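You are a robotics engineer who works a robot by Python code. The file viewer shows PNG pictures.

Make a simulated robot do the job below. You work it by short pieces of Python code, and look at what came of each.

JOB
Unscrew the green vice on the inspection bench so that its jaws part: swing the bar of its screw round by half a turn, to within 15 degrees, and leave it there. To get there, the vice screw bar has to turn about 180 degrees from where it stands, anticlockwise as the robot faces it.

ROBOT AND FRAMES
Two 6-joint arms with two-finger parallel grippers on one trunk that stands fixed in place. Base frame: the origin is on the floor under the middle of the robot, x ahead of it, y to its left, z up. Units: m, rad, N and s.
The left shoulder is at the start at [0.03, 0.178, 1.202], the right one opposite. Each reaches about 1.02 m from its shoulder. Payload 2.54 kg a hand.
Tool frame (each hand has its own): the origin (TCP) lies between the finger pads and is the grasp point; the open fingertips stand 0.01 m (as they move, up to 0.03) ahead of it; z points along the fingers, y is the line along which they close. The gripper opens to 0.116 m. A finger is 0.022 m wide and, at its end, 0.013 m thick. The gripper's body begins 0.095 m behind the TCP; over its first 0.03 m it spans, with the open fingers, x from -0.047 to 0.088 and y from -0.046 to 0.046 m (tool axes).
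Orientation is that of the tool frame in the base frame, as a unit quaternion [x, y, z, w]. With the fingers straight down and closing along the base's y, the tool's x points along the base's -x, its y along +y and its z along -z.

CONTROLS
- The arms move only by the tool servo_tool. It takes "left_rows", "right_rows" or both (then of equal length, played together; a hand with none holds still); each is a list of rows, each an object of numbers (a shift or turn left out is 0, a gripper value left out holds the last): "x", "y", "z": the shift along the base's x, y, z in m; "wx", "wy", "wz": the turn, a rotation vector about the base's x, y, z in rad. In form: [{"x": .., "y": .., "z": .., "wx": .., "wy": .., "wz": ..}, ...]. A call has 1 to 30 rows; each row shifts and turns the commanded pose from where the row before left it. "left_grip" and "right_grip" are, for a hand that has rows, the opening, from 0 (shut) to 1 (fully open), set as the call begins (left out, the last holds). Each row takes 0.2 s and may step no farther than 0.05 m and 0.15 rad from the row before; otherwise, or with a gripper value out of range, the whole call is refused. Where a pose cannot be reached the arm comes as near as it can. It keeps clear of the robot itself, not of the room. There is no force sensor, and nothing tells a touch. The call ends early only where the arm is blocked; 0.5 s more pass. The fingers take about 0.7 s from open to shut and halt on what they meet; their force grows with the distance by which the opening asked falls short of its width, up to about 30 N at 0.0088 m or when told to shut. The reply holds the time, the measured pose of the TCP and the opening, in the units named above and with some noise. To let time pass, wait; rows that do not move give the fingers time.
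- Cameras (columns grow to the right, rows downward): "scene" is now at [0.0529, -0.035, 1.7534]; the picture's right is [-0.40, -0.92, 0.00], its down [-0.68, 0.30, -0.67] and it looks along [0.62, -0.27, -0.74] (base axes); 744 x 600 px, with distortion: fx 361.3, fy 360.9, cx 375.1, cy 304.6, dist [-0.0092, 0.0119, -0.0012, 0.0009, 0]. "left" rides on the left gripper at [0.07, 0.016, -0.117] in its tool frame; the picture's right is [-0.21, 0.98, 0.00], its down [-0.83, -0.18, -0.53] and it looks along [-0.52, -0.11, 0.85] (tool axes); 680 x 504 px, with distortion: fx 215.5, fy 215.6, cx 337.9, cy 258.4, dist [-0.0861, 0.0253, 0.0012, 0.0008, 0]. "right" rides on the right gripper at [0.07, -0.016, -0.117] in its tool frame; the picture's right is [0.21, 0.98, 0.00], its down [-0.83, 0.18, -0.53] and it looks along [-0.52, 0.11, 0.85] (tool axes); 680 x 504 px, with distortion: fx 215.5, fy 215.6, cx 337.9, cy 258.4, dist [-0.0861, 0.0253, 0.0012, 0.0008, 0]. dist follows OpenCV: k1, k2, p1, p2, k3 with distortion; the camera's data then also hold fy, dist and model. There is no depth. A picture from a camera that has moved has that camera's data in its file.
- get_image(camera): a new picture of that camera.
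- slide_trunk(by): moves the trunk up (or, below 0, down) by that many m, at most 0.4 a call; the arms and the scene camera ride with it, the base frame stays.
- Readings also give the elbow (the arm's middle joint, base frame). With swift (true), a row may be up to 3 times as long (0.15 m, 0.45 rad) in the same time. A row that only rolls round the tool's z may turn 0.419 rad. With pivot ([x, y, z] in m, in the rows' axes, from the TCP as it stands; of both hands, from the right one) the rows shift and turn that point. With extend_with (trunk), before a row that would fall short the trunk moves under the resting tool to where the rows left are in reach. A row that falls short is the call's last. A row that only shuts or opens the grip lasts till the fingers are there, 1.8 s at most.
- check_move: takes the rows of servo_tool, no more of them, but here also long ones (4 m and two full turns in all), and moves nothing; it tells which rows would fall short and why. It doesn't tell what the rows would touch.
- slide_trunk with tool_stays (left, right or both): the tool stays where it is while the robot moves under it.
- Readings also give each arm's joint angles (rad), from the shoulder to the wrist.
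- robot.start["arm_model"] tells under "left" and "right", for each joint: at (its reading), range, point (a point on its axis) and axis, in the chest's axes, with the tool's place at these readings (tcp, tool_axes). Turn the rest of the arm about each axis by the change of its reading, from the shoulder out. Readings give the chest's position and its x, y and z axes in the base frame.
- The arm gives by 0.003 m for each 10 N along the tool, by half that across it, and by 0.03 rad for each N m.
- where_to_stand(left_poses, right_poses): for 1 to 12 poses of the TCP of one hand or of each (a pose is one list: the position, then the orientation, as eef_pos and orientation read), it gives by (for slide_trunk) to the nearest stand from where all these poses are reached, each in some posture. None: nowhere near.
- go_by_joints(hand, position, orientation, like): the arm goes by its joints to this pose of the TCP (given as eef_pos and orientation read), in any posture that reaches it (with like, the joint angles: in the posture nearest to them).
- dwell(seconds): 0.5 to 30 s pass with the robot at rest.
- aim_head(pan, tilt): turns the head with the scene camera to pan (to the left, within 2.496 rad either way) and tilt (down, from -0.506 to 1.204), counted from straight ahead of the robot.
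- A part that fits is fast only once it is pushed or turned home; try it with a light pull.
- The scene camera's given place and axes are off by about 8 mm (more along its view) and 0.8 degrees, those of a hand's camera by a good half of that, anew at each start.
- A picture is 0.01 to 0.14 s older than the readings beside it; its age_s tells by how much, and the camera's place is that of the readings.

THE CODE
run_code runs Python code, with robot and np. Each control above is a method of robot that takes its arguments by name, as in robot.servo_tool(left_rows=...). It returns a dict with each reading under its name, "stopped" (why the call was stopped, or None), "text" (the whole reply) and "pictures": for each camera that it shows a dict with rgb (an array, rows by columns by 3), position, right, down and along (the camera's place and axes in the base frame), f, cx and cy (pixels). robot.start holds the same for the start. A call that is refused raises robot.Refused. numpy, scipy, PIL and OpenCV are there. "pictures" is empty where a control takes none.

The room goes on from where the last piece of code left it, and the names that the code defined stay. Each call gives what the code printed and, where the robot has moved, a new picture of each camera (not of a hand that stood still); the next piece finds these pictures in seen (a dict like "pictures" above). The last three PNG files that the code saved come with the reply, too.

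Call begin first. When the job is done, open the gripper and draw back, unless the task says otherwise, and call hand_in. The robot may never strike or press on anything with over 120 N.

Request:
begin()

```text
The code runs in /workdir/runs/start0.
t: 0.0
left_eef_pos: [0.4789, 0.1982, 1.083]
left_orientation: [0.0, 1.0, 0.0, -0.001]
left_opening: 0.1161
left_joint angles: [0.047, 0.281, 0.0, 2.278, 0.0, 1.569, -0.047]
left_elbow: [0.1287, 0.1837, 1.5411]
right_eef_pos: [0.422, -0.2631, 1.1818]
right_orientation: [-0.001, 1.0, 0.001, 0.0]
right_opening: 0.116
right_joint angles: [0.215, -0.007, 0.0, 1.967, 0.0, 1.569, -0.215]
right_elbow: [0.0295, -0.1784, 1.5554]
trunk travel left (down, up): [-0.25, 0.29]
chest position: [0.0031, 0.0016, 1.2006]
chest axes: [[1.0, -0.0002, -0.0022], [0.0002, 1.0, 0.0001], [0.0022, -0.0001, 1.0]]
head pan, tilt: [-0.414, 0.829]
at 0 s; pictures: scene, right, left
```

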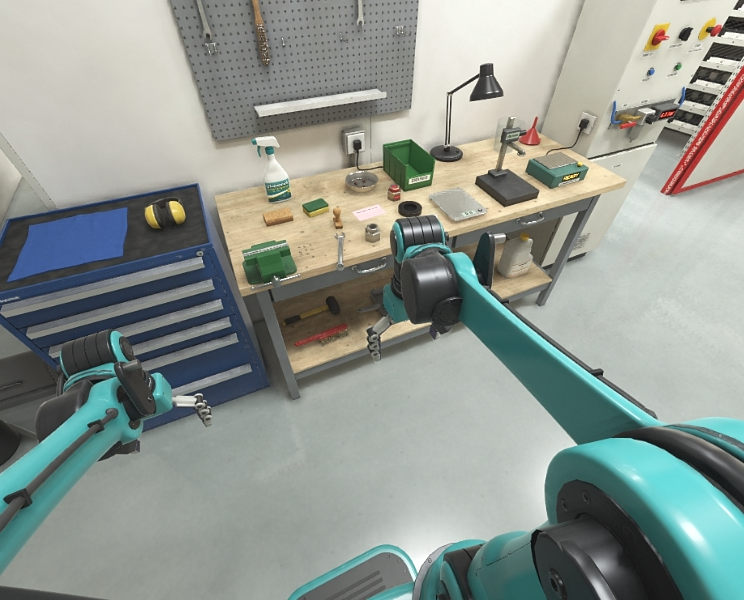

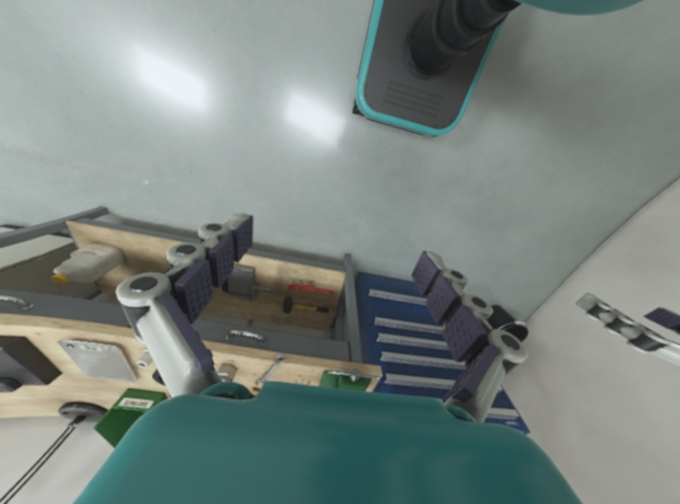

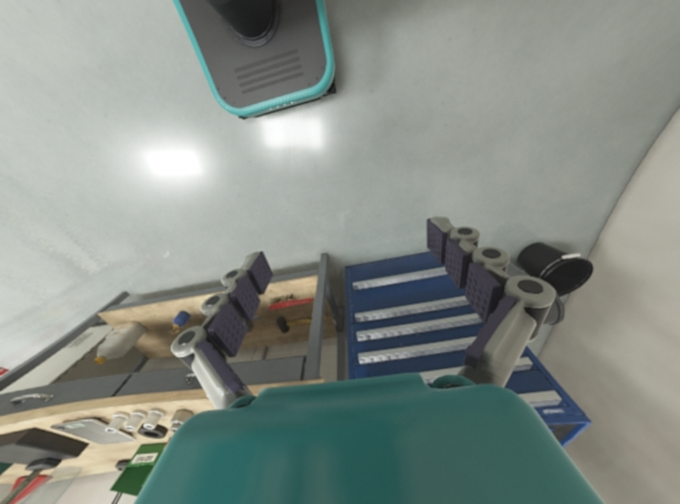

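```python
import cv2, json
from PIL import Image
S=robot.start
for k,v in S.items():
    if k not in('pictures','text'): print(k,v)
for k,v in S['pictures'].items(): print(k,{a:b for a,b in v.items() if a!='rgb'})
def crop(p,x0,y0,x1,y1,s,name):
    im=p['rgb'][y0:y1,x0:x1]
    Image.fromarray(cv2.resize(im,None,fx=s,fy=s,interpolation=cv2.INTER_CUBIC)).save(name)
crop(S['pictures']['scene'],220,210,340,310,8,'a.png')
```

```text
stopped None
t 0.0
left_eef_pos [0.4789, 0.1982, 1.083]
left_orientation [0.0, 1.0, 0.0, -0.001]
left_opening 0.1161
left_joint angles [0.047, 0.281, 0.0, 2.278, 0.0, 1.569, -0.047]
left_elbow [0.1287, 0.1837, 1.5411]
right_eef_pos [0.422, -0.2631, 1.1818]
right_orientation [-0.001, 1.0, 0.001, 0.0]
right_opening 0.116
right_joint angles [0.215, -0.007, 0.0, 1.967, 0.0, 1.569, -0.215]
right_elbow [0.0295, -0.1784, 1.5554]
trunk travel left (down, up) [-0.25, 0.29]
chest position [0.0031, 0.0016, 1.2006]
chest axes [[1.0, -0.0002, -0.0022], [0.0002, 1.0, 0.0001], [0.0022, -0.0001, 1.0]]
head pan, tilt [-0.414, 0.829]
arm_model {'left': {'at': [0.04643, 0.28187, 0.0, 2.27678, 0.0, 1.5694, -0.0466], 'range': [[-2.25147, 2.25147], [-0.90757, 1.46608], [0.0, 0.0], [0.48869, 2.9147], [-2.86234, 2.86234], [-2.00713, 2.00713], [-3.00197, 3.00197]], 'point': [[0.0277, 0.1783, -0.1624], [0.0273, 0.1783, 0.0014], [0.0565, 0.1797, 0.1033], [0.1248, 0.1829, 0.3412], [0.3734, 0.1944, 0.13], [0.4732, 0.199, 0.1302], [0.4735, 0.199, 0.0652]], 'axis': [[-0.0022, 0.0001, 1.0], [0.0, 0.0, 0.0], [0.0, 0.0, 0.0], [0.0, 0.0, 0.0], [-0.9989, -0.0464, -0.0022], [-0.0464, 0.9989, -0.0003], [-0.0035, 0.0001, 1.0]], 'slides': [False, False, False, False, False, False, False], 'tcp': [0.4741, 0.199, -0.1148], 'tool_axes': [[-1.0, 0.0002, -0.0035], [0.0002, 1.0, -0.0001],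 [0.0035, -0.0001, -1.0]]}, 'right': {'at': [0.21502, -0.00698, 0.0, 1.96786, 0.00017, 1.56957, -0.21468], 'range': [[-2.25147, 2.25147], [-0.90757, 1.46608], [0.0, 0.0], [0.48869, 2.9147], [-2.86234, 2.86234], [-2.00713, 2.00713], [-3.00197, 3.00197]], 'point': [[0.0277, -0.178, -0.1623], [0.0273, -0.178, 0.0014], [0.0263, -0.1778, 0.1075], [0.0241, -0.1774, 0.355], [0.3185, -0.2416, 0.2295], [0.4162, -0.263, 0.2297], [0.4164, -0.263, 0.1647]], 'axis': [[0.0022, -0.0001, -1.0], [0.0, 0.0, 0.0], [0.0, 0.0, 0.0], [0.0, 0.0, 0.0], [0.977, -0.2133, 0.0022], [0.2133, 0.977, 0.0005], [0.0035, -0.0002, -1.0]], 'slides': [False, False, False, False, False, False, False], 'tcp': [0.417, -0.263, -0.0153], 'tool_axes': [[-1.0, 0.0003, -0.0035], [0.0003, 1.0, -0.0002], [0.0035, -0.0002, -1.0]]}}
scene {'position': array([ 0.0529, -0.035 ,  1.7534]), 'right': array([-4.022e-01, -9.156e-01,  8.000e-04]), 'down': array([-0.6763,  0.2965, -0.6743]), 'along': array([ 0.6172, -0.2717, -0.7384]), 'f': 361.3, 'cx': 375.1, 'cy': 304.6, 'fy': 360.9, 'dist': array([-0.0092,  0.0119, -0.0012,  0.0009,  0.    ]), 'model': 'radial', 'age_s': 0.09}
right {'position': array([ 0.3512, -0.2778,  1.2994]), 'right': array([-2.125e-01,  9.771e-01,  8.000e-04]), 'down': array([0.8261, 0.1793, 0.5343]), 'along': array([ 0.522 ,  0.1142, -0.8453]), 'f': 215.5, 'cx': 337.9, 'cy': 258.4, 'fy': 215.6, 'dist': array([-0.0861,  0.0253,  0.0012,  0.0008,  0.    ]), 'model': 'radial', 'age_s': 0.116}
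left {'position': array([0.4101, 0.2148, 1.2004]), 'right': array([ 2.154e-01,  9.765e-01, -4.000e-04]), 'down': array([ 0.827 , -0.1822,  0.5318]), 'along': array([ 0.5193, -0.1148, -0.8469]), 'f': 215.5, 'cx': 337.9, 'cy': 258.4, 'fy': 215.6, 'dist': array([-0.0861,  0.0253,  0.0012,  0.0008,  0.    ]), 'model': 'radial', 'age_s': 0.111}
at 0 s; pictures: a.png
```

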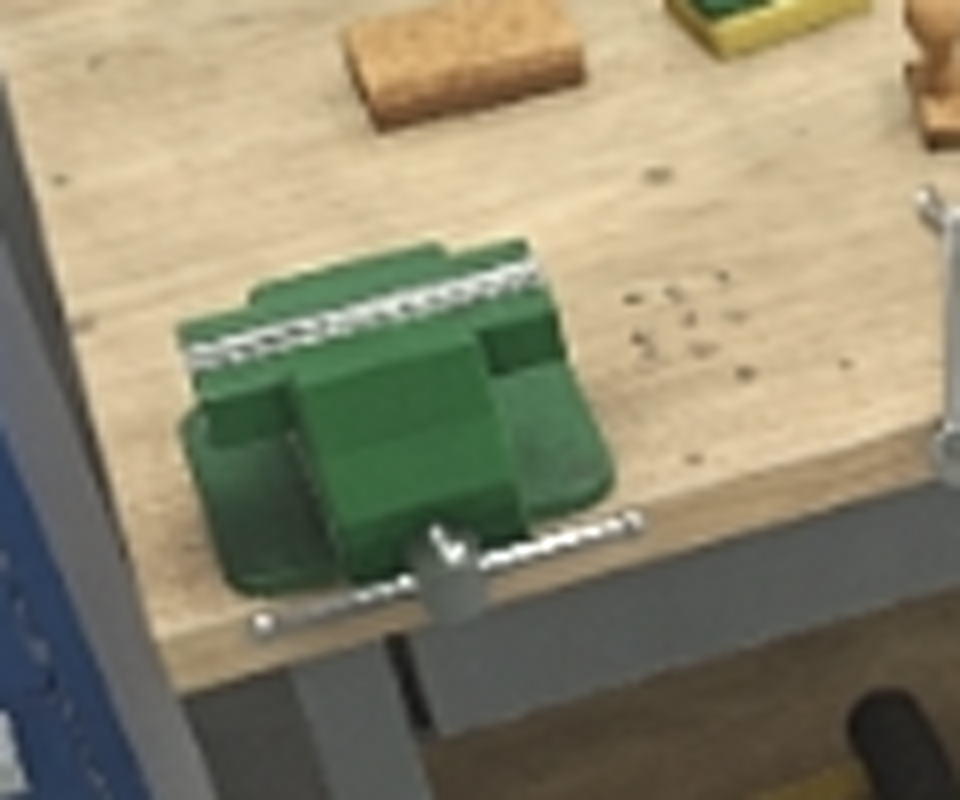

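```python
def ray(p,u,v):
    K=np.array([[p['f'],0,p['cx']],[0,p['fy'],p['cy']],[0,0,1]])
    n=cv2.undistortPointsIter(np.array([[[u,v]]],float),K,np.array(p['dist'],float),None,None,(3,100,1e-9))[0,0]
    d=n[0]*np.array(p['right'])+n[1]*np.array(p['down'])+np.array(p['along'])
    return np.array(p['position'],float),d/np.linalg.norm(d)
def proj(p,X):
    X=np.atleast_2d(X).astype(float)
    K=np.array([[p['f'],0,p['cx']],[0,p['fy'],p['cy']],[0,0,1]])
    Rm=np.array([p['right'],p['down'],p['along']])
    c=(X-p['position'])@Rm.T
    return cv2.projectPoints(c,np.zeros(3),np.zeros(3),K,np.array(p['dist'],float))[0][:,0]
def tri(obs):
    A=np.zeros((3,3));b=np.zeros(3)
    rs=[ray(*o) for o in obs]
    for o,d in rs:
        M=np.eye(3)-np.outer(d,d);A+=M;b+=M@o
    X=np.linalg.solve(A,b)
    return X,[round(float(np.linalg.norm(np.cross(X-o,d))),4) for o,d in rs]
def onz(p,u,v,z):
    o,d=ray(p,u,v);return o+d*(z-o[2])/d[2]
P0=S['pictures']
crop(P0['right'],300,345,400,405,9,'b.png')
print(tri([(P0['scene'],252.9,287.9),(P0['right'],364,375)]))
print(tri([(P0['scene'],299,275.1),(P0['right'],327,372)]))
for z in(.8,.9,1.0):
  print(z,onz(P0['scene'],276,283,z),onz(P0['scene'],241,290,z),onz(P0['scene'],626,181,z))
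```

```text
(array([ 1.04881374, -0.01642158,  0.87816353]), [0.021, 0.021])
(array([ 0.97368666, -0.16725623,  0.93421134]), [0.0118, 0.0118])
0.8 [ 1.10163507 -0.08685638  0.8       ] [1.11695325 0.04116432 0.8       ] [ 1.12219306 -1.92789029  0.8       ]
0.9 [ 0.99163559 -0.08141728  0.9       ] [1.00534708 0.03317561 0.9       ] [ 1.01003729 -1.72934925  0.9       ]
1.0 [ 0.88163611 -0.07597818  1.        ] [0.8937409  0.02518691 1.        ] [ 0.89788153 -1.53080821  1.        ]
at 0 s; pictures: b.png
```

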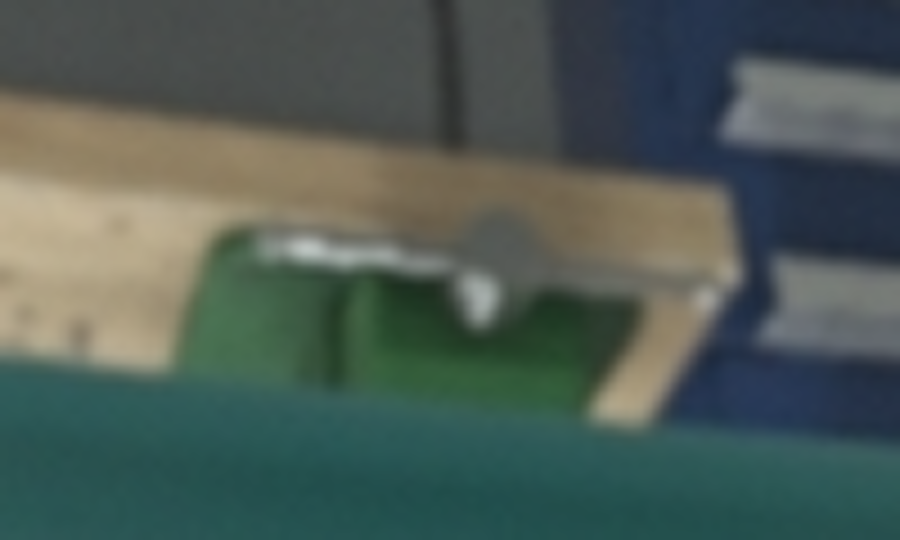

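```python
print(tri([(P0['scene'],252.9,287.9),(P0['right'],300+708/9,345+288/9)]))
print(tri([(P0['scene'],299,275.1),(P0['right'],300+268/9,345+241/9)]))
print(tri([(P0['scene'],276.5,285),(P0['right'],300+500/9,345+247/9)]))
print(tri([(P0['scene'],220+160/8,210+640/8),(P0['right'],300+738/9,345+275/9)]))
from scipy.spatial.transform import Rotation as Rot
def quat(x,y,z): return Rot.from_matrix(np.array([x,y,z]).T).as_quat()
# tool z ahead, camera up (tool x up)
def fwd(roll=0,pitch=0,yaw=0):
    R0=np.array([[0,0,1],[0,-1,0],[1,0,0]],float).T
    return Rot.from_euler('z',yaw,degrees=True)*Rot.from_euler('y',pitch,degrees=True)*Rot.from_euler('x',roll,degrees=True)*Rot.from_matrix(R0)
print(fwd().as_matrix())
for roll in(-180,-135,-90,-45,0,45,90,135):
    pose=[0.97,-0.08,0.92]+list(fwd(roll).as_quat())
    r=robot.where_to_stand(right_poses=[pose]); r2=robot.where_to_stand(left_poses=[pose])
    print(roll,r['text'],'|',r2['text'])
```

```text
(array([ 0.96398178, -0.01015845,  0.94045039]), [0.0074, 0.0074])
(array([ 0.96162722, -0.16343489,  0.94199916]), [0.0085, 0.0085])
(array([ 0.95273244, -0.0849598 ,  0.93778035]), [0.0103, 0.0103])
(array([1.02500873, 0.03162001, 0.89583479]), [0.0107, 0.0107])
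[[ 0.  0.  1.]
 [ 0. -1.  0.]
 [ 1.  0.  0.]]
-180 by: -0.2 | by: None
-135 by: -0.2 | by: None
-90 by: -0.2 | by: None
-45 by: -0.2 | by: None
0 by: -0.2 | by: None
45 by: -0.2 | by: None
90 by: -0.2 | by: None
135 by: -0.2 | by: None
at 0 s; pictures: scene
```

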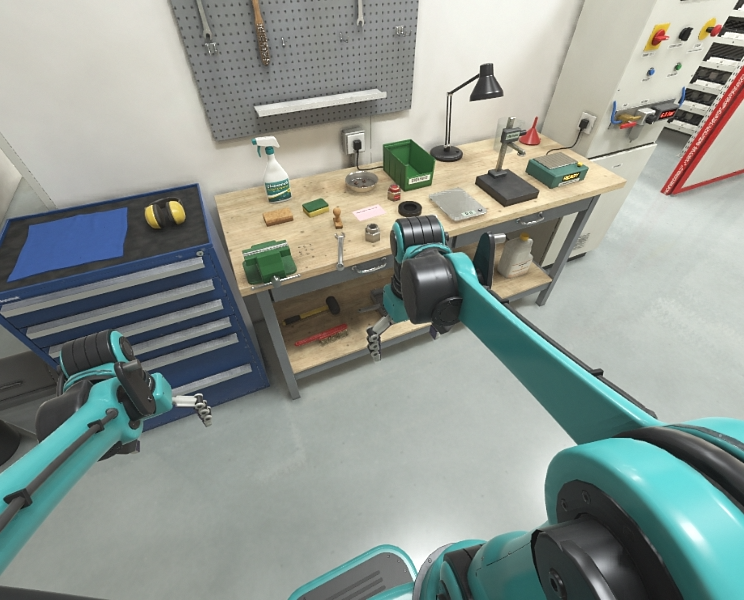

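```python
def show(r):
    print(r['text'])
r=robot.slide_trunk(by=-0.2); show(r)
r=robot.aim_head(pan=-0.05,tilt=0.6)
last=r
def pose(r,h='right'): return np.array(r[h+'_eef_pos']),Rot.from_quat(r[h+'_orientation'])
def rows_to(p0,R0,p1,R1,ds=0.03,da=0.12):
    dp=np.array(p1)-p0; w=(R1*R0.inv()).as_rotvec()
    n=int(max(1,np.ceil(np.linalg.norm(dp)/ds),np.ceil(np.linalg.norm(w)/da)))
    return [dict(x=dp[0]/n,y=dp[1]/n,z=dp[2]/n,wx=w[0]/n,wy=w[1]/n,wz=w[2]/n) for _ in range(n)]
p,R=pose(r)
rows=rows_to(p,R,[0.78,-0.085,0.95],fwd(180))
print(len(rows),robot.check_move(right_rows=rows)['text'])
rows=rows_to(p,R,[0.78,-0.085,0.95],fwd(270))
print(len(rows),robot.check_move(right_rows=rows)['text'])
```

```text
t: 3.1
left_eef_pos: [0.4793, 0.1977, 0.8825]
left_orientation: [0.0, 1.0, 0.0, -0.001]
left_opening: 0.1161
left_joint angles: [0.045, 0.286, 0.0, 2.281, 0.0, 1.571, -0.045]
left_elbow: [0.1305, 0.1819, 1.3442]
right_eef_pos: [0.4227, -0.2632, 0.9831]
right_orientation: [-0.001, 1.0, 0.001, 0.0]
right_opening: 0.116
right_joint angles: [0.216, -0.003, 0.0, 1.972, 0.0, 1.571, -0.215]
right_elbow: [0.0271, -0.1801, 1.3567]
trunk travel left (down, up): [-0.05, 0.49]
chest position: [0.0017, 0.0005, 1.002]
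chest axes: [[1.0, 0.0, -0.0023], [0.0, 1.0, 0.0001], [0.0023, -0.0001, 1.0]]
head pan, tilt: [-0.414, 0.829]
14 every row is in reach
18 right hand would fall short: row 17, 18 (row 17: the arm can't take that pose from this posture; short by 0.007 m and 0.035 rad; another posture of the arm reaches the last pose; with extend_with the robot looks for a place from which the rows are in reach)
at 4 s; pictures: scene, right, left
```

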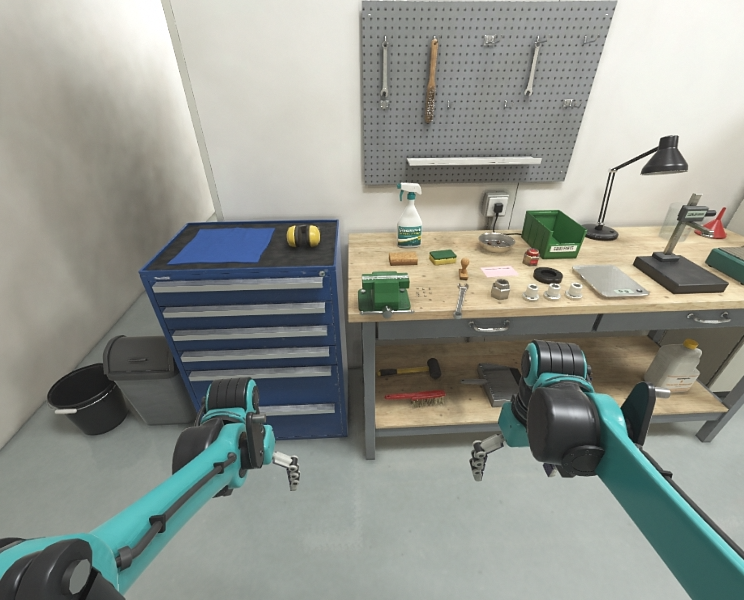

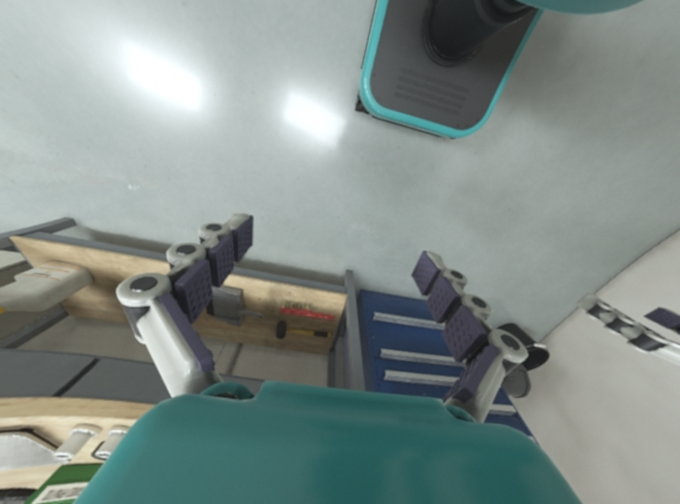

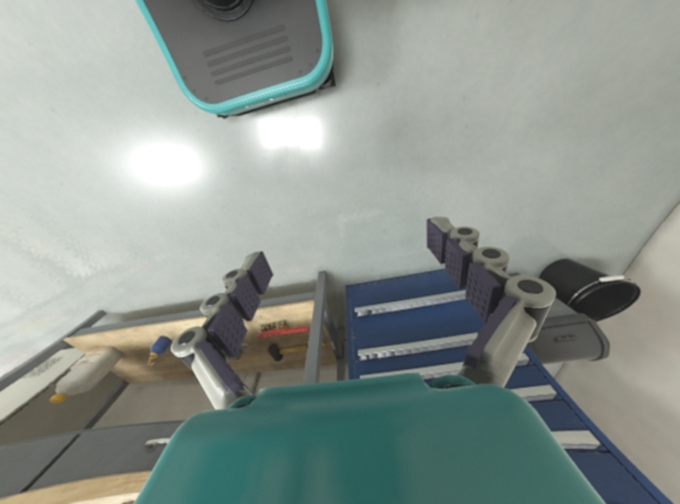

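```python
views=[dict(seen)]
def go(p1,R1,grip=None,ds=0.03,da=0.12,h='right',check=True):
    global last
    p,R=pose(last,h)
    rows=rows_to(p,R,p1,R1,ds,da)
    kw={h+'_rows':rows}
    if check:
        c=robot.check_move(**kw)['text']
        if 'every row is in reach' not in c:
            print('CHECK',c); return None
    if grip is not None: kw[h+'_grip']=grip
    last=robot.servo_tool(**kw)
    print('stopped',last['stopped'],last[h+'_eef_pos'],last[h+'_orientation'],last[h+'_opening'],last[h+'_joint angles'])
    return last
go([0.78,-0.085,0.95],fwd(180))
print(last['text'])
```

```text
stopped None [0.7792, -0.0851, 0.9473] [0.002, 0.709, -0.001, 0.705] 0.116 [-0.188, 0.833, 0.0, 2.669, -1.562, 0.194, 1.562]
t: 7.8
left_eef_pos: [0.478, 0.1998, 0.883]
left_orientation: [0.0, 1.0, 0.0, -0.001]
left_opening: 0.1161
left_joint angles: [0.047, 0.283, 0.0, 2.283, 0.0, 1.569, -0.047]
left_elbow: [0.1306, 0.1835, 1.3447]
right_eef_pos: [0.7792, -0.0851, 0.9473]
right_orientation: [0.002, 0.709, -0.001, 0.705]
right_opening: 0.116
right_joint angles: [-0.188, 0.833, 0.0, 2.669, -1.562, 0.194, 1.562]
right_elbow: [0.2868, -0.1314, 1.2413]
right joints allow a turn about the tool's z of: [1.396, -4.538]
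trunk travel left (down, up): [-0.05, 0.49]
chest position: [0.0031, 0.0002, 1.0032]
chest axes: [[1.0, 0.0, -0.0029], [0.0, 1.0, -0.0003], [0.0029, 0.0003, 1.0]]
head pan, tilt: [-0.052, 0.6]
at 8 s; pictures: scene, right
```

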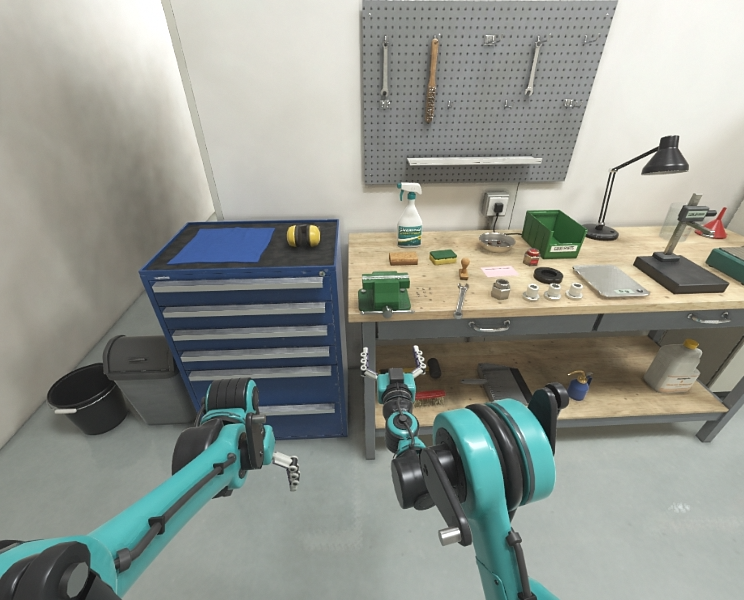

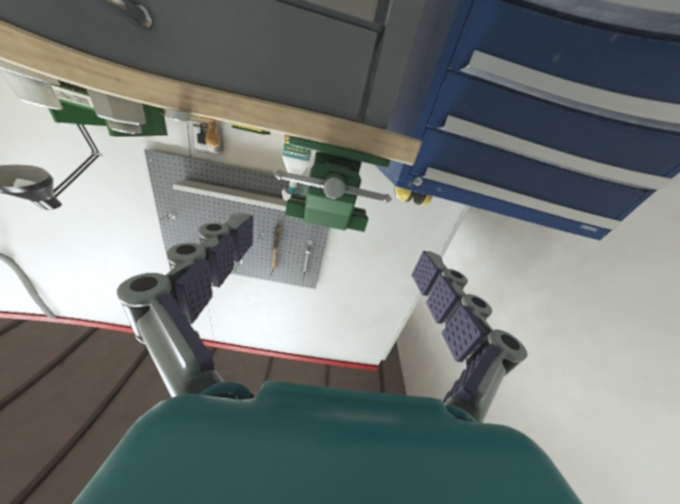

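```python
views.append(dict(seen))
V=[]
def snap(cam='right'):
    robot.dwell(seconds=0.5)
    p=robot.get_image(camera=cam)['pictures'][cam]
    return p
def zoom(p,X,half=70,s=6,name='a.png'):
    u,v=proj(p,X)[0]; x0=int(max(0,u-half)); y0=int(max(0,v-half*0.75))
    crop(p,x0,y0,x0+2*half,y0+int(1.5*half),s,name); print(name,'origin',x0,y0,'scale',s)
H=np.array([0.96,-0.085,0.94])
go([0.87,-0.085,0.95],fwd(180))
V.append(snap()); zoom(V[-1],H,100,5,'a.png')
go([0.87,-0.085,0.95],fwd(90))
V.append(snap()); zoom(V[-1],H,100,5,'b.png')
go([0.87,-0.085,0.97],fwd(0))
V.append(snap()); zoom(V[-1],H,100,5,'c.png')
```

```text
stopped None [0.8703, -0.0847, 0.9532] [-0.002, 0.706, 0.002, 0.708] 0.116 [-0.155, 0.96, 0.0, 2.447, -1.611, 0.152, 1.611]
a.png origin 239 119 scale 5
stopped None [0.869, -0.0852, 0.951] [0.501, -0.5, 0.499, -0.5] 0.116 [-0.154, 0.962, 0.0, 2.45, -1.599, 0.152, 0.028]
b.png origin 248 134 scale 5
stopped None [0.8705, -0.0842, 0.971] [0.708, 0.0, 0.706, -0.001] 0.116 [-0.155, 0.922, 0.0, 2.412, -1.58, 0.154, -1.56]
c.png origin 233 159 scale 5
at 18 s; pictures: scene, right, a.png, b.png, c.png
```

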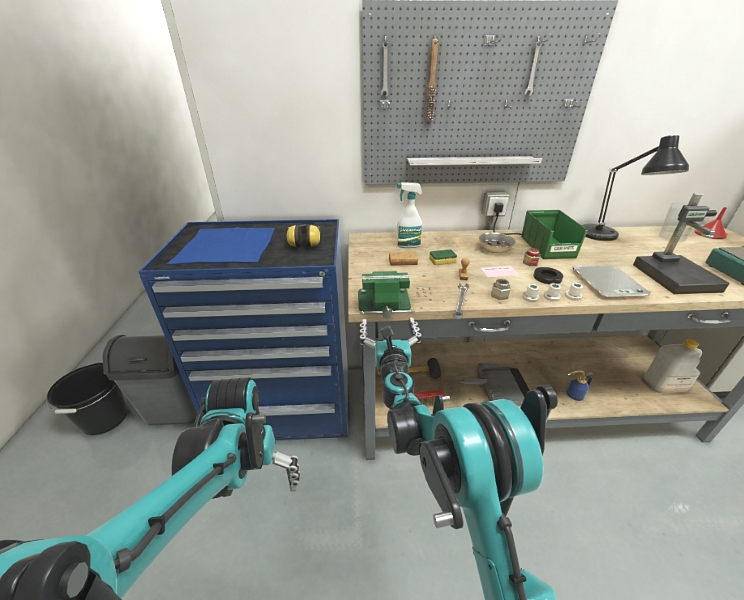

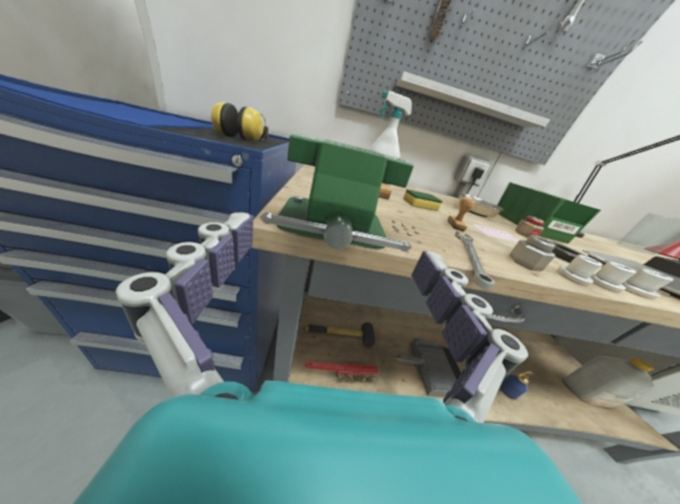

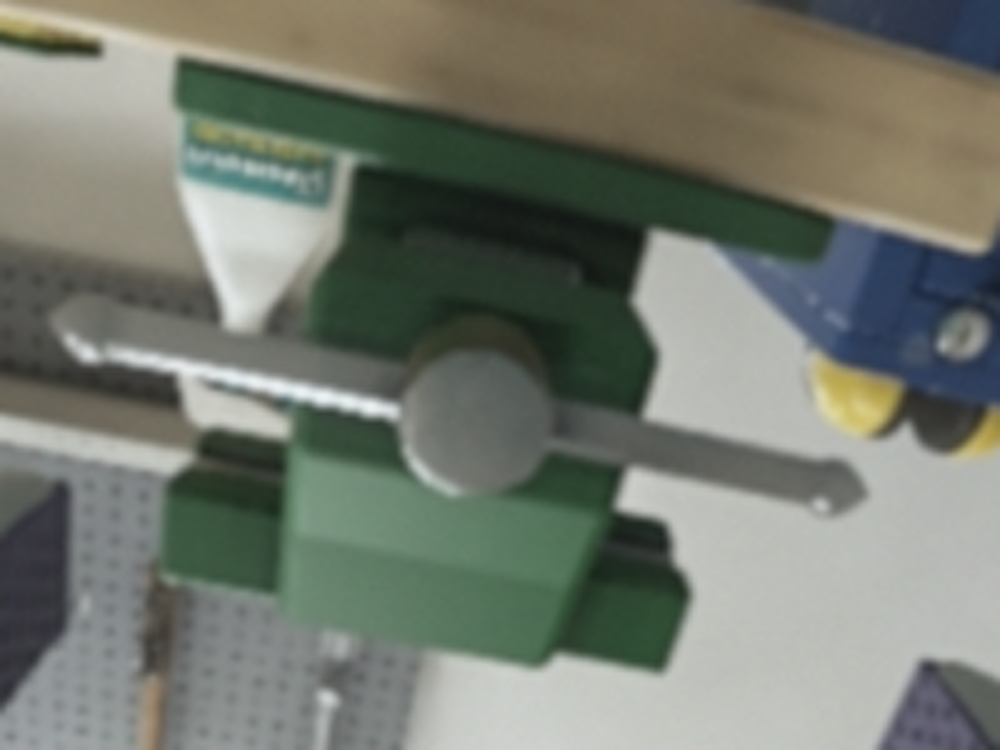

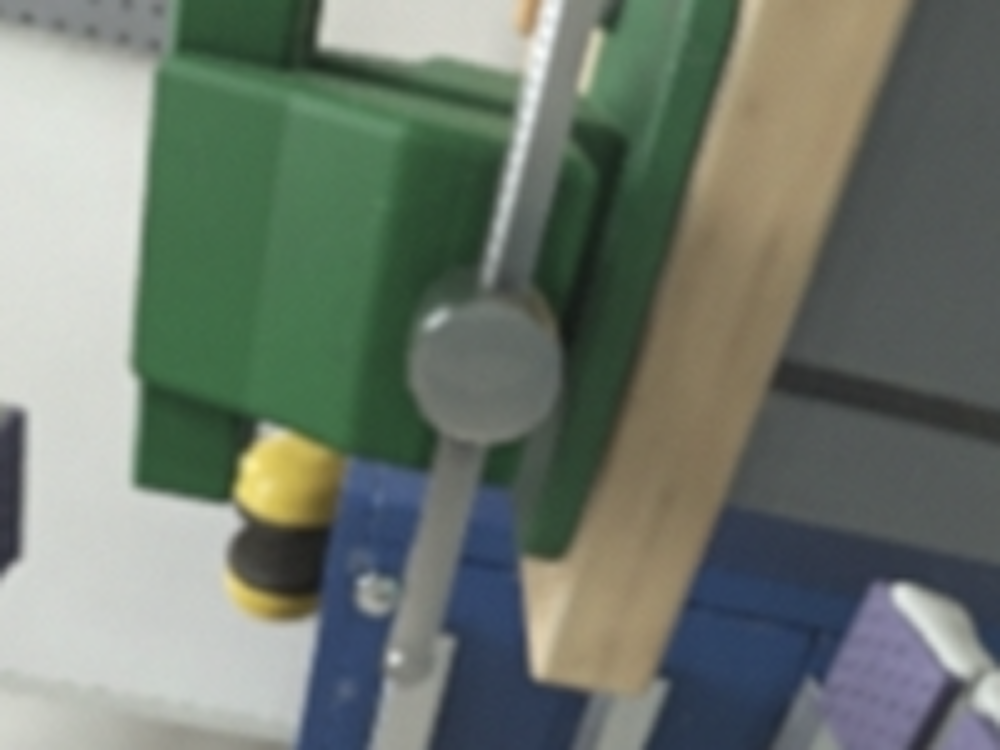

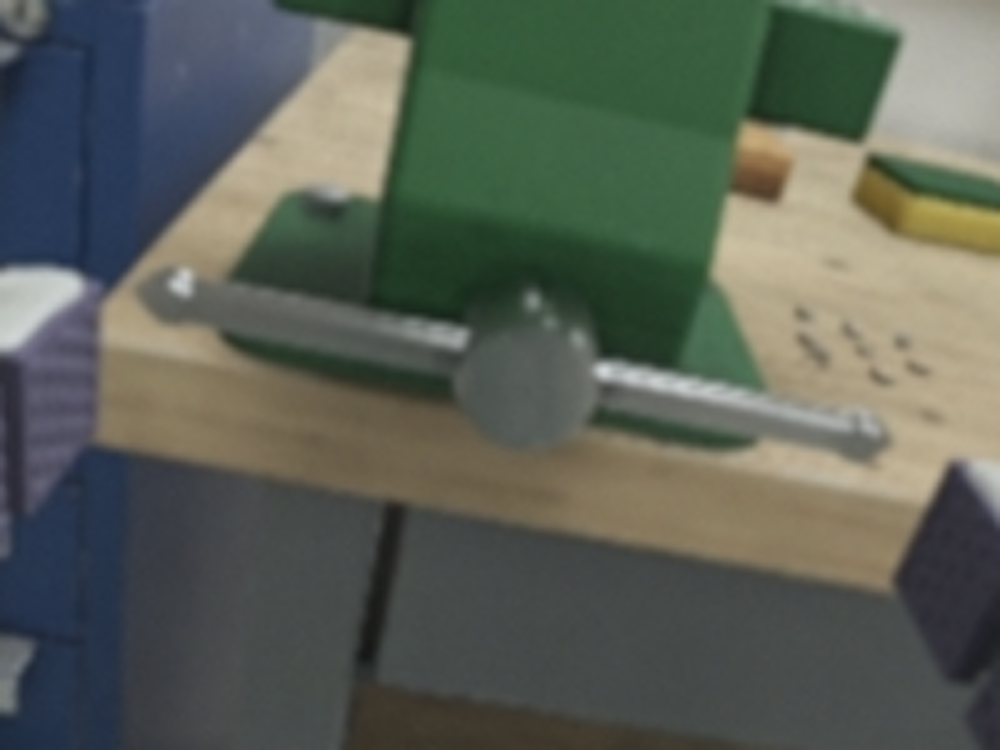

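```python
a=lambda u,v:(V[0],239+(u+.5)/5-.5,119+(v+.5)/5-.5)
b=lambda u,v:(V[1],248+(u+.5)/5-.5,134+(v+.5)/5-.5)
c=lambda u,v:(V[2],233+(u+.5)/5-.5,159+(v+.5)/5-.5)
hubf=tri([a(476,421),b(485,372),c(524,381)]);print('hub face',hubf)
Lb=tri([a(831,487),b(411,657),c(171,294)]);print('left ball',Lb)
Rb=tri([a(87,327),c(859,433)]);print('right ball',Rb)
print('mid',(Lb[0]+Rb[0])/2, np.linalg.norm(Lb[0]-Rb[0]))
print('bench corner top',tri([a(987,252),b(537,680),c(103,345)]))
print('bench corner bottom',tri([b(648,692),c(95,445)]))
print('body top edge left',tri([a(612,512),b(352,450),c(385,197)]))
print('body top edge right',tri([a(295,445),b(408,130),c(715,257)]))
d=np.linalg.norm(hubf[0]-V[0]['position']);print('hub dia',155/5/215.5*d*0.95)
crop(V[1],290,90,400,280,5,'a.png')
crop(V[2],260,120,430,270,6,'b.png')
```

```text
hub face (array([ 0.94975332, -0.08900707,  0.94591478]), [0.0009, 0.0008, 0.0011])
left ball (array([ 0.95836127, -0.01506998,  0.94613727]), [0.0008, 0.0012, 0.0011])
right ball (array([ 0.95745395, -0.16402114,  0.94586121]), [0.0013, 0.0013])
mid [ 0.95790761 -0.08954556  0.94599924] 0.14895418592786183
bench corner top (array([1.01397799, 0.02063414, 0.90103822]), [0.0019, 0.0008, 0.0022])
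bench corner bottom (array([1.0207078 , 0.02269067, 0.86533235]), [0.0002, 0.0002])
body top edge left (array([ 0.97850494, -0.05388457,  0.96857271]), [0.0013, 0.0018, 0.0013])
body top edge right (array([ 0.97964158, -0.12545397,  0.96944644]), [0.0006, 0.0011, 0.0007])
hub dia 0.028571257395014493
at 18 s; pictures: a.png, b.png
```

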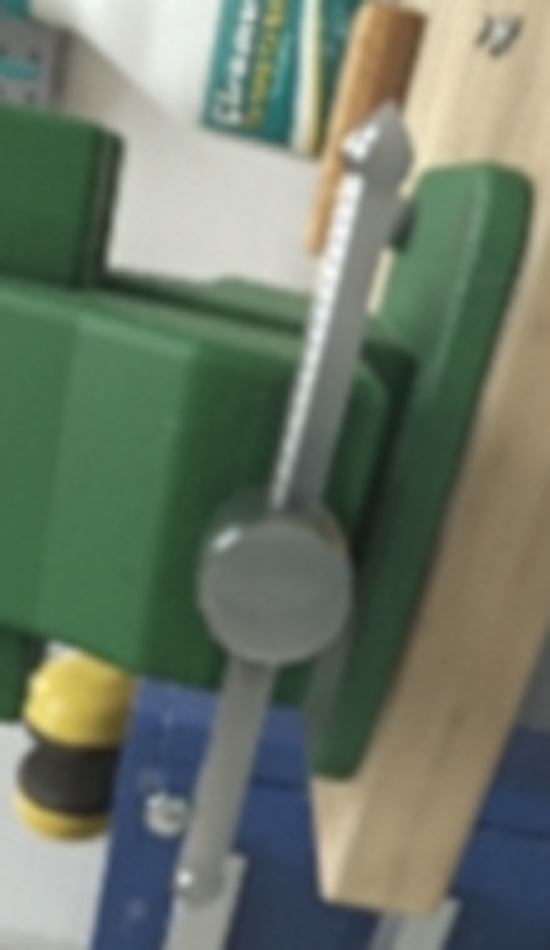

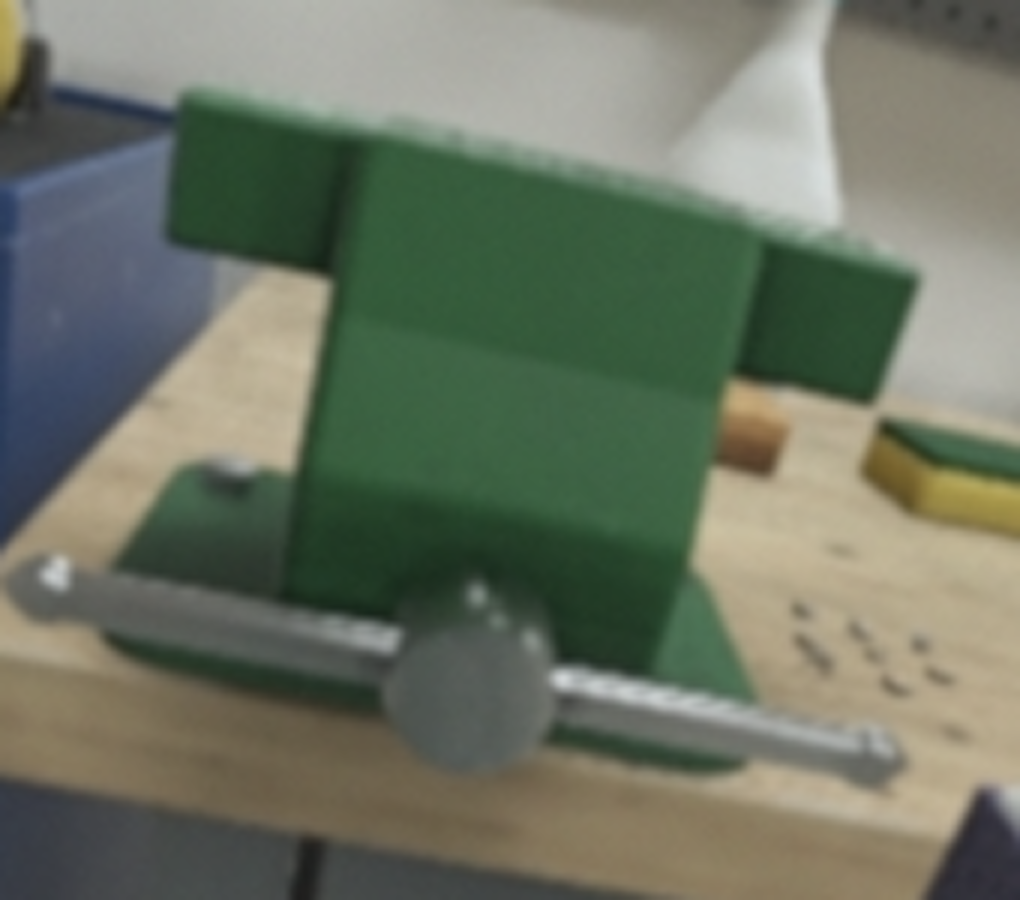

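```python
C=np.array([0.958,-0.0893,0.946])
rg=0.056
Rs=Rot.from_euler('z',-0.07)*Rot.from_euler('y',0.06)*fwd(90)
print(Rs.as_matrix().round(3))
def gp(th,back=0.014):
    Q=Rot.from_euler('x',-th,degrees=True)
    p0=C+np.array([0,-rg,0])-back*Rs.as_matrix()[:,2]
    return C+Q.apply(p0-C),Q*Rs
p,R=gp(0,0.07)
go(p,R,grip=0.09)
def arc_rows(p,R,th,step=5):
    n=int(np.ceil(abs(th)/step)); rows=[]; Q=Rot.from_euler('x',-th/n,degrees=True); w=Q.as_rotvec()
    for i in range(n):
        q=C+Q.apply(p-C); d=q-p; p=q
        rows.append(dict(x=d[0],y=d[1],z=d[2],wx=w[0],wy=w[1],wz=w[2]))
    return rows
pm,Rm=pose(last)
p1,R1=gp(0)
rows=rows_to(pm,Rm,p1,R1)+arc_rows(p1,R1,188,8)
print(len(rows),robot.check_move(right_rows=rows)['text'])
W=snap()
pm,Rm=pose(last)
im=cv2.resize(W['rgb'][140:340,240:440],None,fx=5,fy=5,interpolation=cv2.INTER_CUBIC)
for z in(0,0.01,0.02,0.03):
    for x in(-0.011,0.011):
        u,v=proj(W,pm+Rm.apply([x,0,z]))[0]
        cv2.circle(im,(int((u-240+.5)*5),int((v-140+.5)*5)),4,(255,0,0) if x>0 else (0,255,0),-1)
Image.fromarray(im).save('a.png')
```

```text
[[-0.07  -0.06   0.996]
 [-0.998  0.004 -0.07 ]
 [ 0.    -0.998 -0.06 ]]
stopped None [0.8885, -0.142, 0.9505] [-0.495, 0.531, -0.505, 0.467] 0.0105 [-0.087, 0.967, 0.0, 2.391, -1.26, 0.169, -0.309]
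26 every row is in reach
at 22 s; pictures: scene, right, a.png
```

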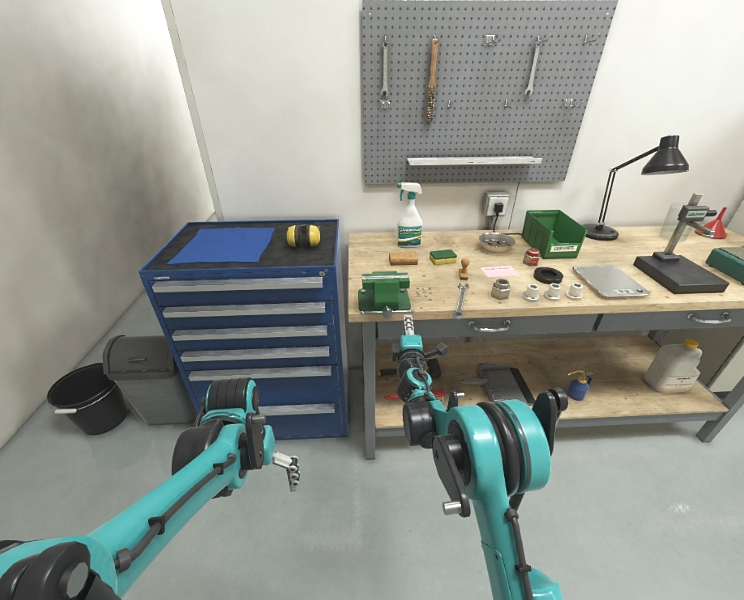

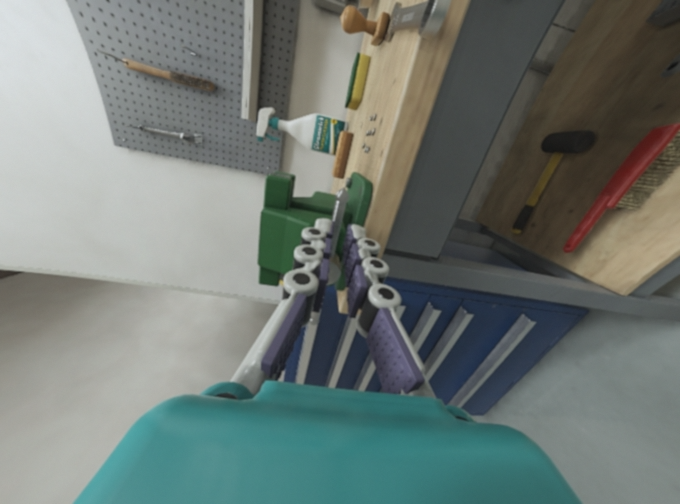

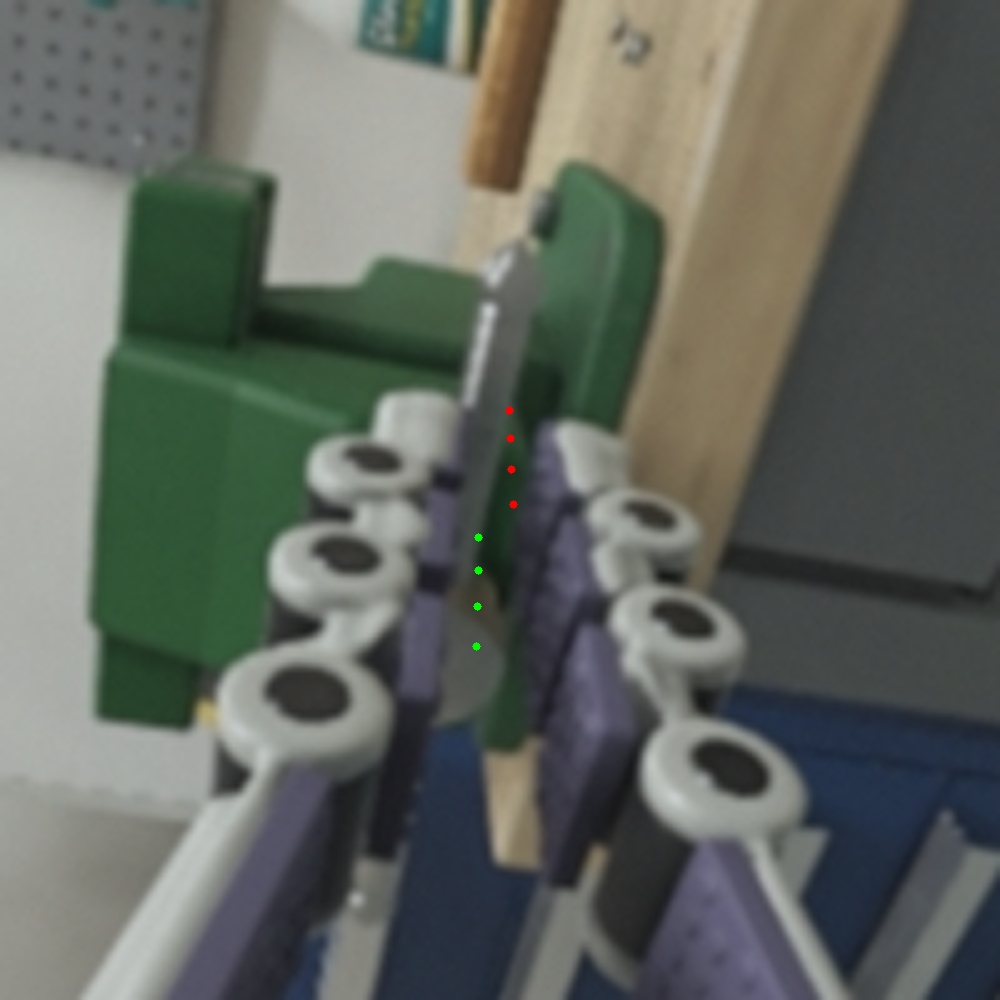

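```python
last=robot.servo_tool(right_rows=[{},{},{}],right_grip=0.3)
p1,R1=gp(0)
go(p1,R1,ds=0.012)
W=snap()
last=robot.dwell(seconds=0.5)
pm,Rm=pose(last)
print('err',pm-p1,(Rm*R1.inv()).as_rotvec())
def overlay(W,th,name,x0=230,y0=130,s=4,w=230,h=230):
    im=cv2.resize(W['rgb'][y0:y0+h,x0:x0+w],None,fx=s,fy=s,interpolation=cv2.INTER_CUBIC)
    Q=Rot.from_euler('x',-th,degrees=True)
    for r in(-0.0745,0,0.0745):
        u,v=proj(W,C+Q.apply([0,r,0]))[0]
        cv2.circle(im,(int((u-x0+.5)*s),int((v-y0+.5)*s)),3,(255,0,0),-1)
    Image.fromarray(im).save(name)
overlay(W,0,'a.png',h=260)
```

```text
stopped None [0.9427, -0.1441, 0.946] [-0.494, 0.534, -0.502, 0.468] 0.0344 [-0.079, 1.086, 0.0, 2.248, -1.218, 0.161, -0.344]
err [-0.00095942  0.00032256 -0.0008395 ] [ 0.00370643 -0.00208787 -0.00415567]
at 25 s; pictures: scene, right, a.png
```

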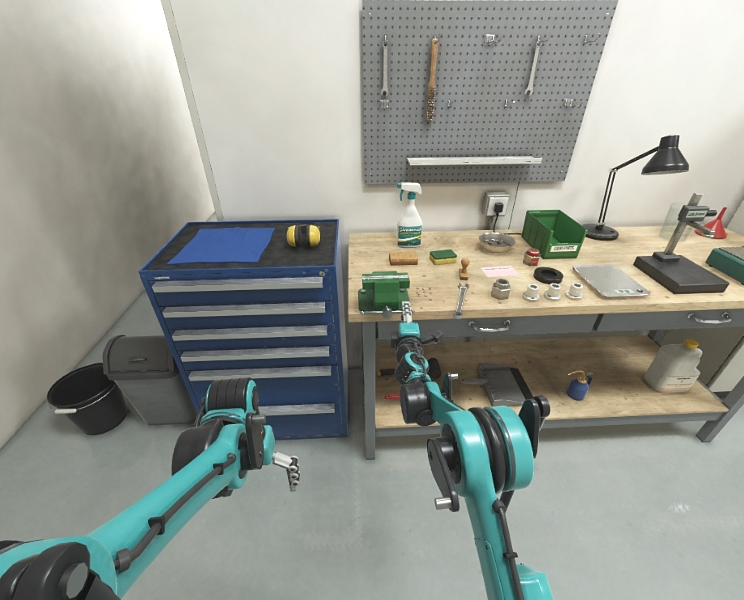

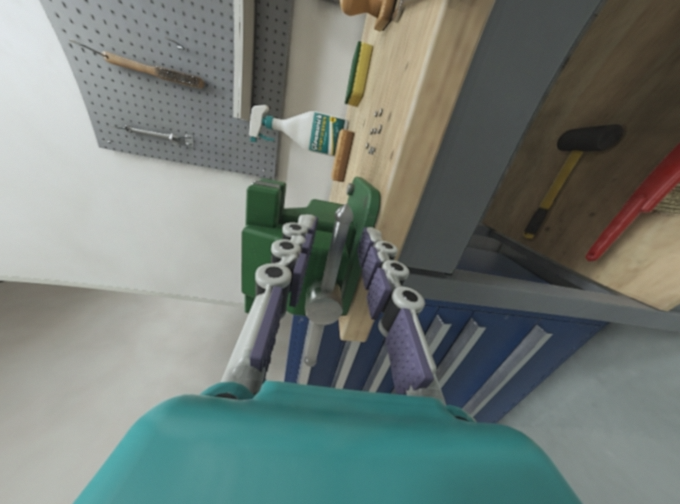

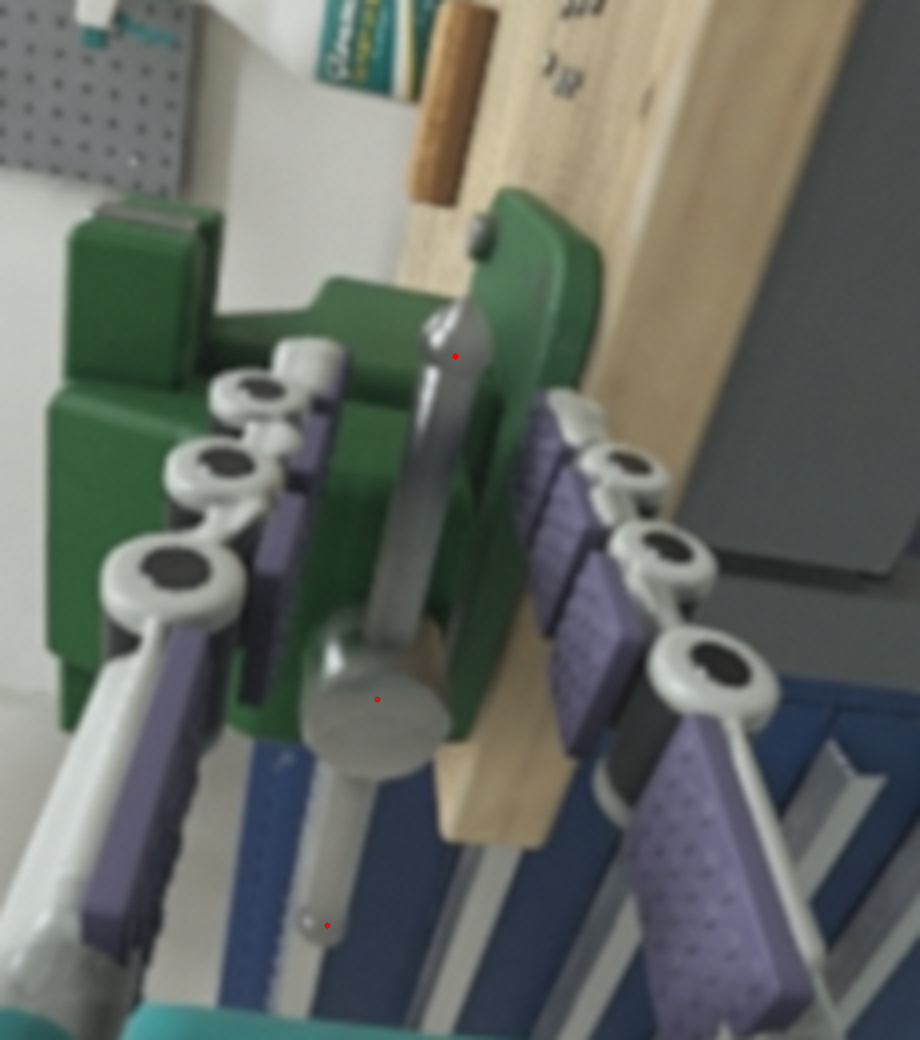

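```python
from scipy.optimize import least_squares
W0=W
d_=lambda u,v:(W0,230+(u+.5)/4-.5,130+(v+.5)/4-.5)
obs={'hub':[a(476,421),b(485,372),c(524,381),d_(377,724)],
 'L':[a(831,487),b(411,657),c(171,294),d_(321,922)],
 'R':[a(87,327),c(859,433),d_(457,340),(V[1],290+379/5-.4,90+143/5-.4)],
 'bc':[a(987,252),b(537,680),c(103,345),d_(449,840)],
 'bb':[b(648,692),c(95,445),d_(543,847)]}
def adj(p,m):
    q=dict(p); Rm=np.array([p['right'],p['down'],p['along']]).T
    q['position']=p['position']+Rm@m[:3]; R2=Rm@Rot.from_rotvec(m[3:6]).as_matrix()
    q['right'],q['down'],q['along']=R2.T; return q
keys=list(obs)
def res(x):
    m=x[:6];o=[]
    for i,k in enumerate(keys):
        for p,u,v in obs[k]: o+=list((proj(adj(p,m),x[6+3*i:9+3*i])[0]-[u,v])/0.8)
    return np.r_[o,m[:3]/0.003,m[3:]/0.006]
x0=np.r_[np.zeros(6),np.concatenate([tri(obs[k])[0] for k in keys])]
sol=least_squares(res,x0,x_scale=0.001)
M=sol.x[:6];print(M.round(4),np.abs(sol.fun).max(),sol.fun.std())
for i,k in enumerate(keys):print(k,sol.x[6+3*i:9+3*i].round(4))
```

```text
[ 0.0009 -0.0013 -0.0007 -0.0023 -0.0017 -0.0059] 2.3102713108146133 0.8714616834198868
hub [ 0.9516 -0.0892  0.9456]
L [ 0.9596 -0.0145  0.9459]
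R [ 0.9615 -0.1666  0.9457]
bc [1.02   0.0227 0.8992]
bb [1.0224 0.023  0.8647]
at 25 s; pictures: none, as the robot has not moved
```

```python
C=np.array([0.9605,-0.0895,0.9457])
last=robot.servo_tool(right_rows=[dict(x=0.003,y=-0.0008,z=0.0004),{}])
print(last['right_eef_pos'])
last=robot.servo_tool(right_rows=[{}]*5,right_grip=0.0)
last=robot.dwell(seconds=0.5)
print(last['text'])
W=snap(); overlay(adj(W,M),0,'a.png',h=260)
pg,Rg=pose(last); print(pg-gp(0)[0],(Rg*Rs.inv()).as_rotvec())
```

```text
[0.9453, -0.1451, 0.9476]
t: 28.0
left_eef_pos: [0.4782, 0.1997, 0.8828]
left_orientation: [0.0, 1.0, 0.0, -0.001]
left_opening: 0.1161
left_joint angles: [0.047, 0.283, 0.0, 2.283, 0.0, 1.569, -0.047]
left_elbow: [0.1296, 0.182, 1.3433]
right_eef_pos: [0.9454, -0.1451, 0.948]
right_orientation: [-0.495, 0.534, -0.502, 0.467]
right_opening: 0.0093
right_joint angles: [-0.077, 1.094, 0.0, 2.236, -1.21, 0.159, -0.356]
right_elbow: [0.3413, -0.1532, 1.1692]
trunk travel left (down, up): [-0.05, 0.49]
chest position: [0.0028, 0.0001, 1.0027]
chest axes: [[1.0, 0.0, -0.0032], [0.0, 1.0, -0.0002], [0.0032, 0.0002, 1.0]]
head pan, tilt: [-0.052, 0.6]
[-0.00115942 -0.00057744  0.0014605 ] [ 1.77867114e-03 -2.02662889e-05 -4.09351219e-03]
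at 29 s; pictures: scene, right, a.png
```

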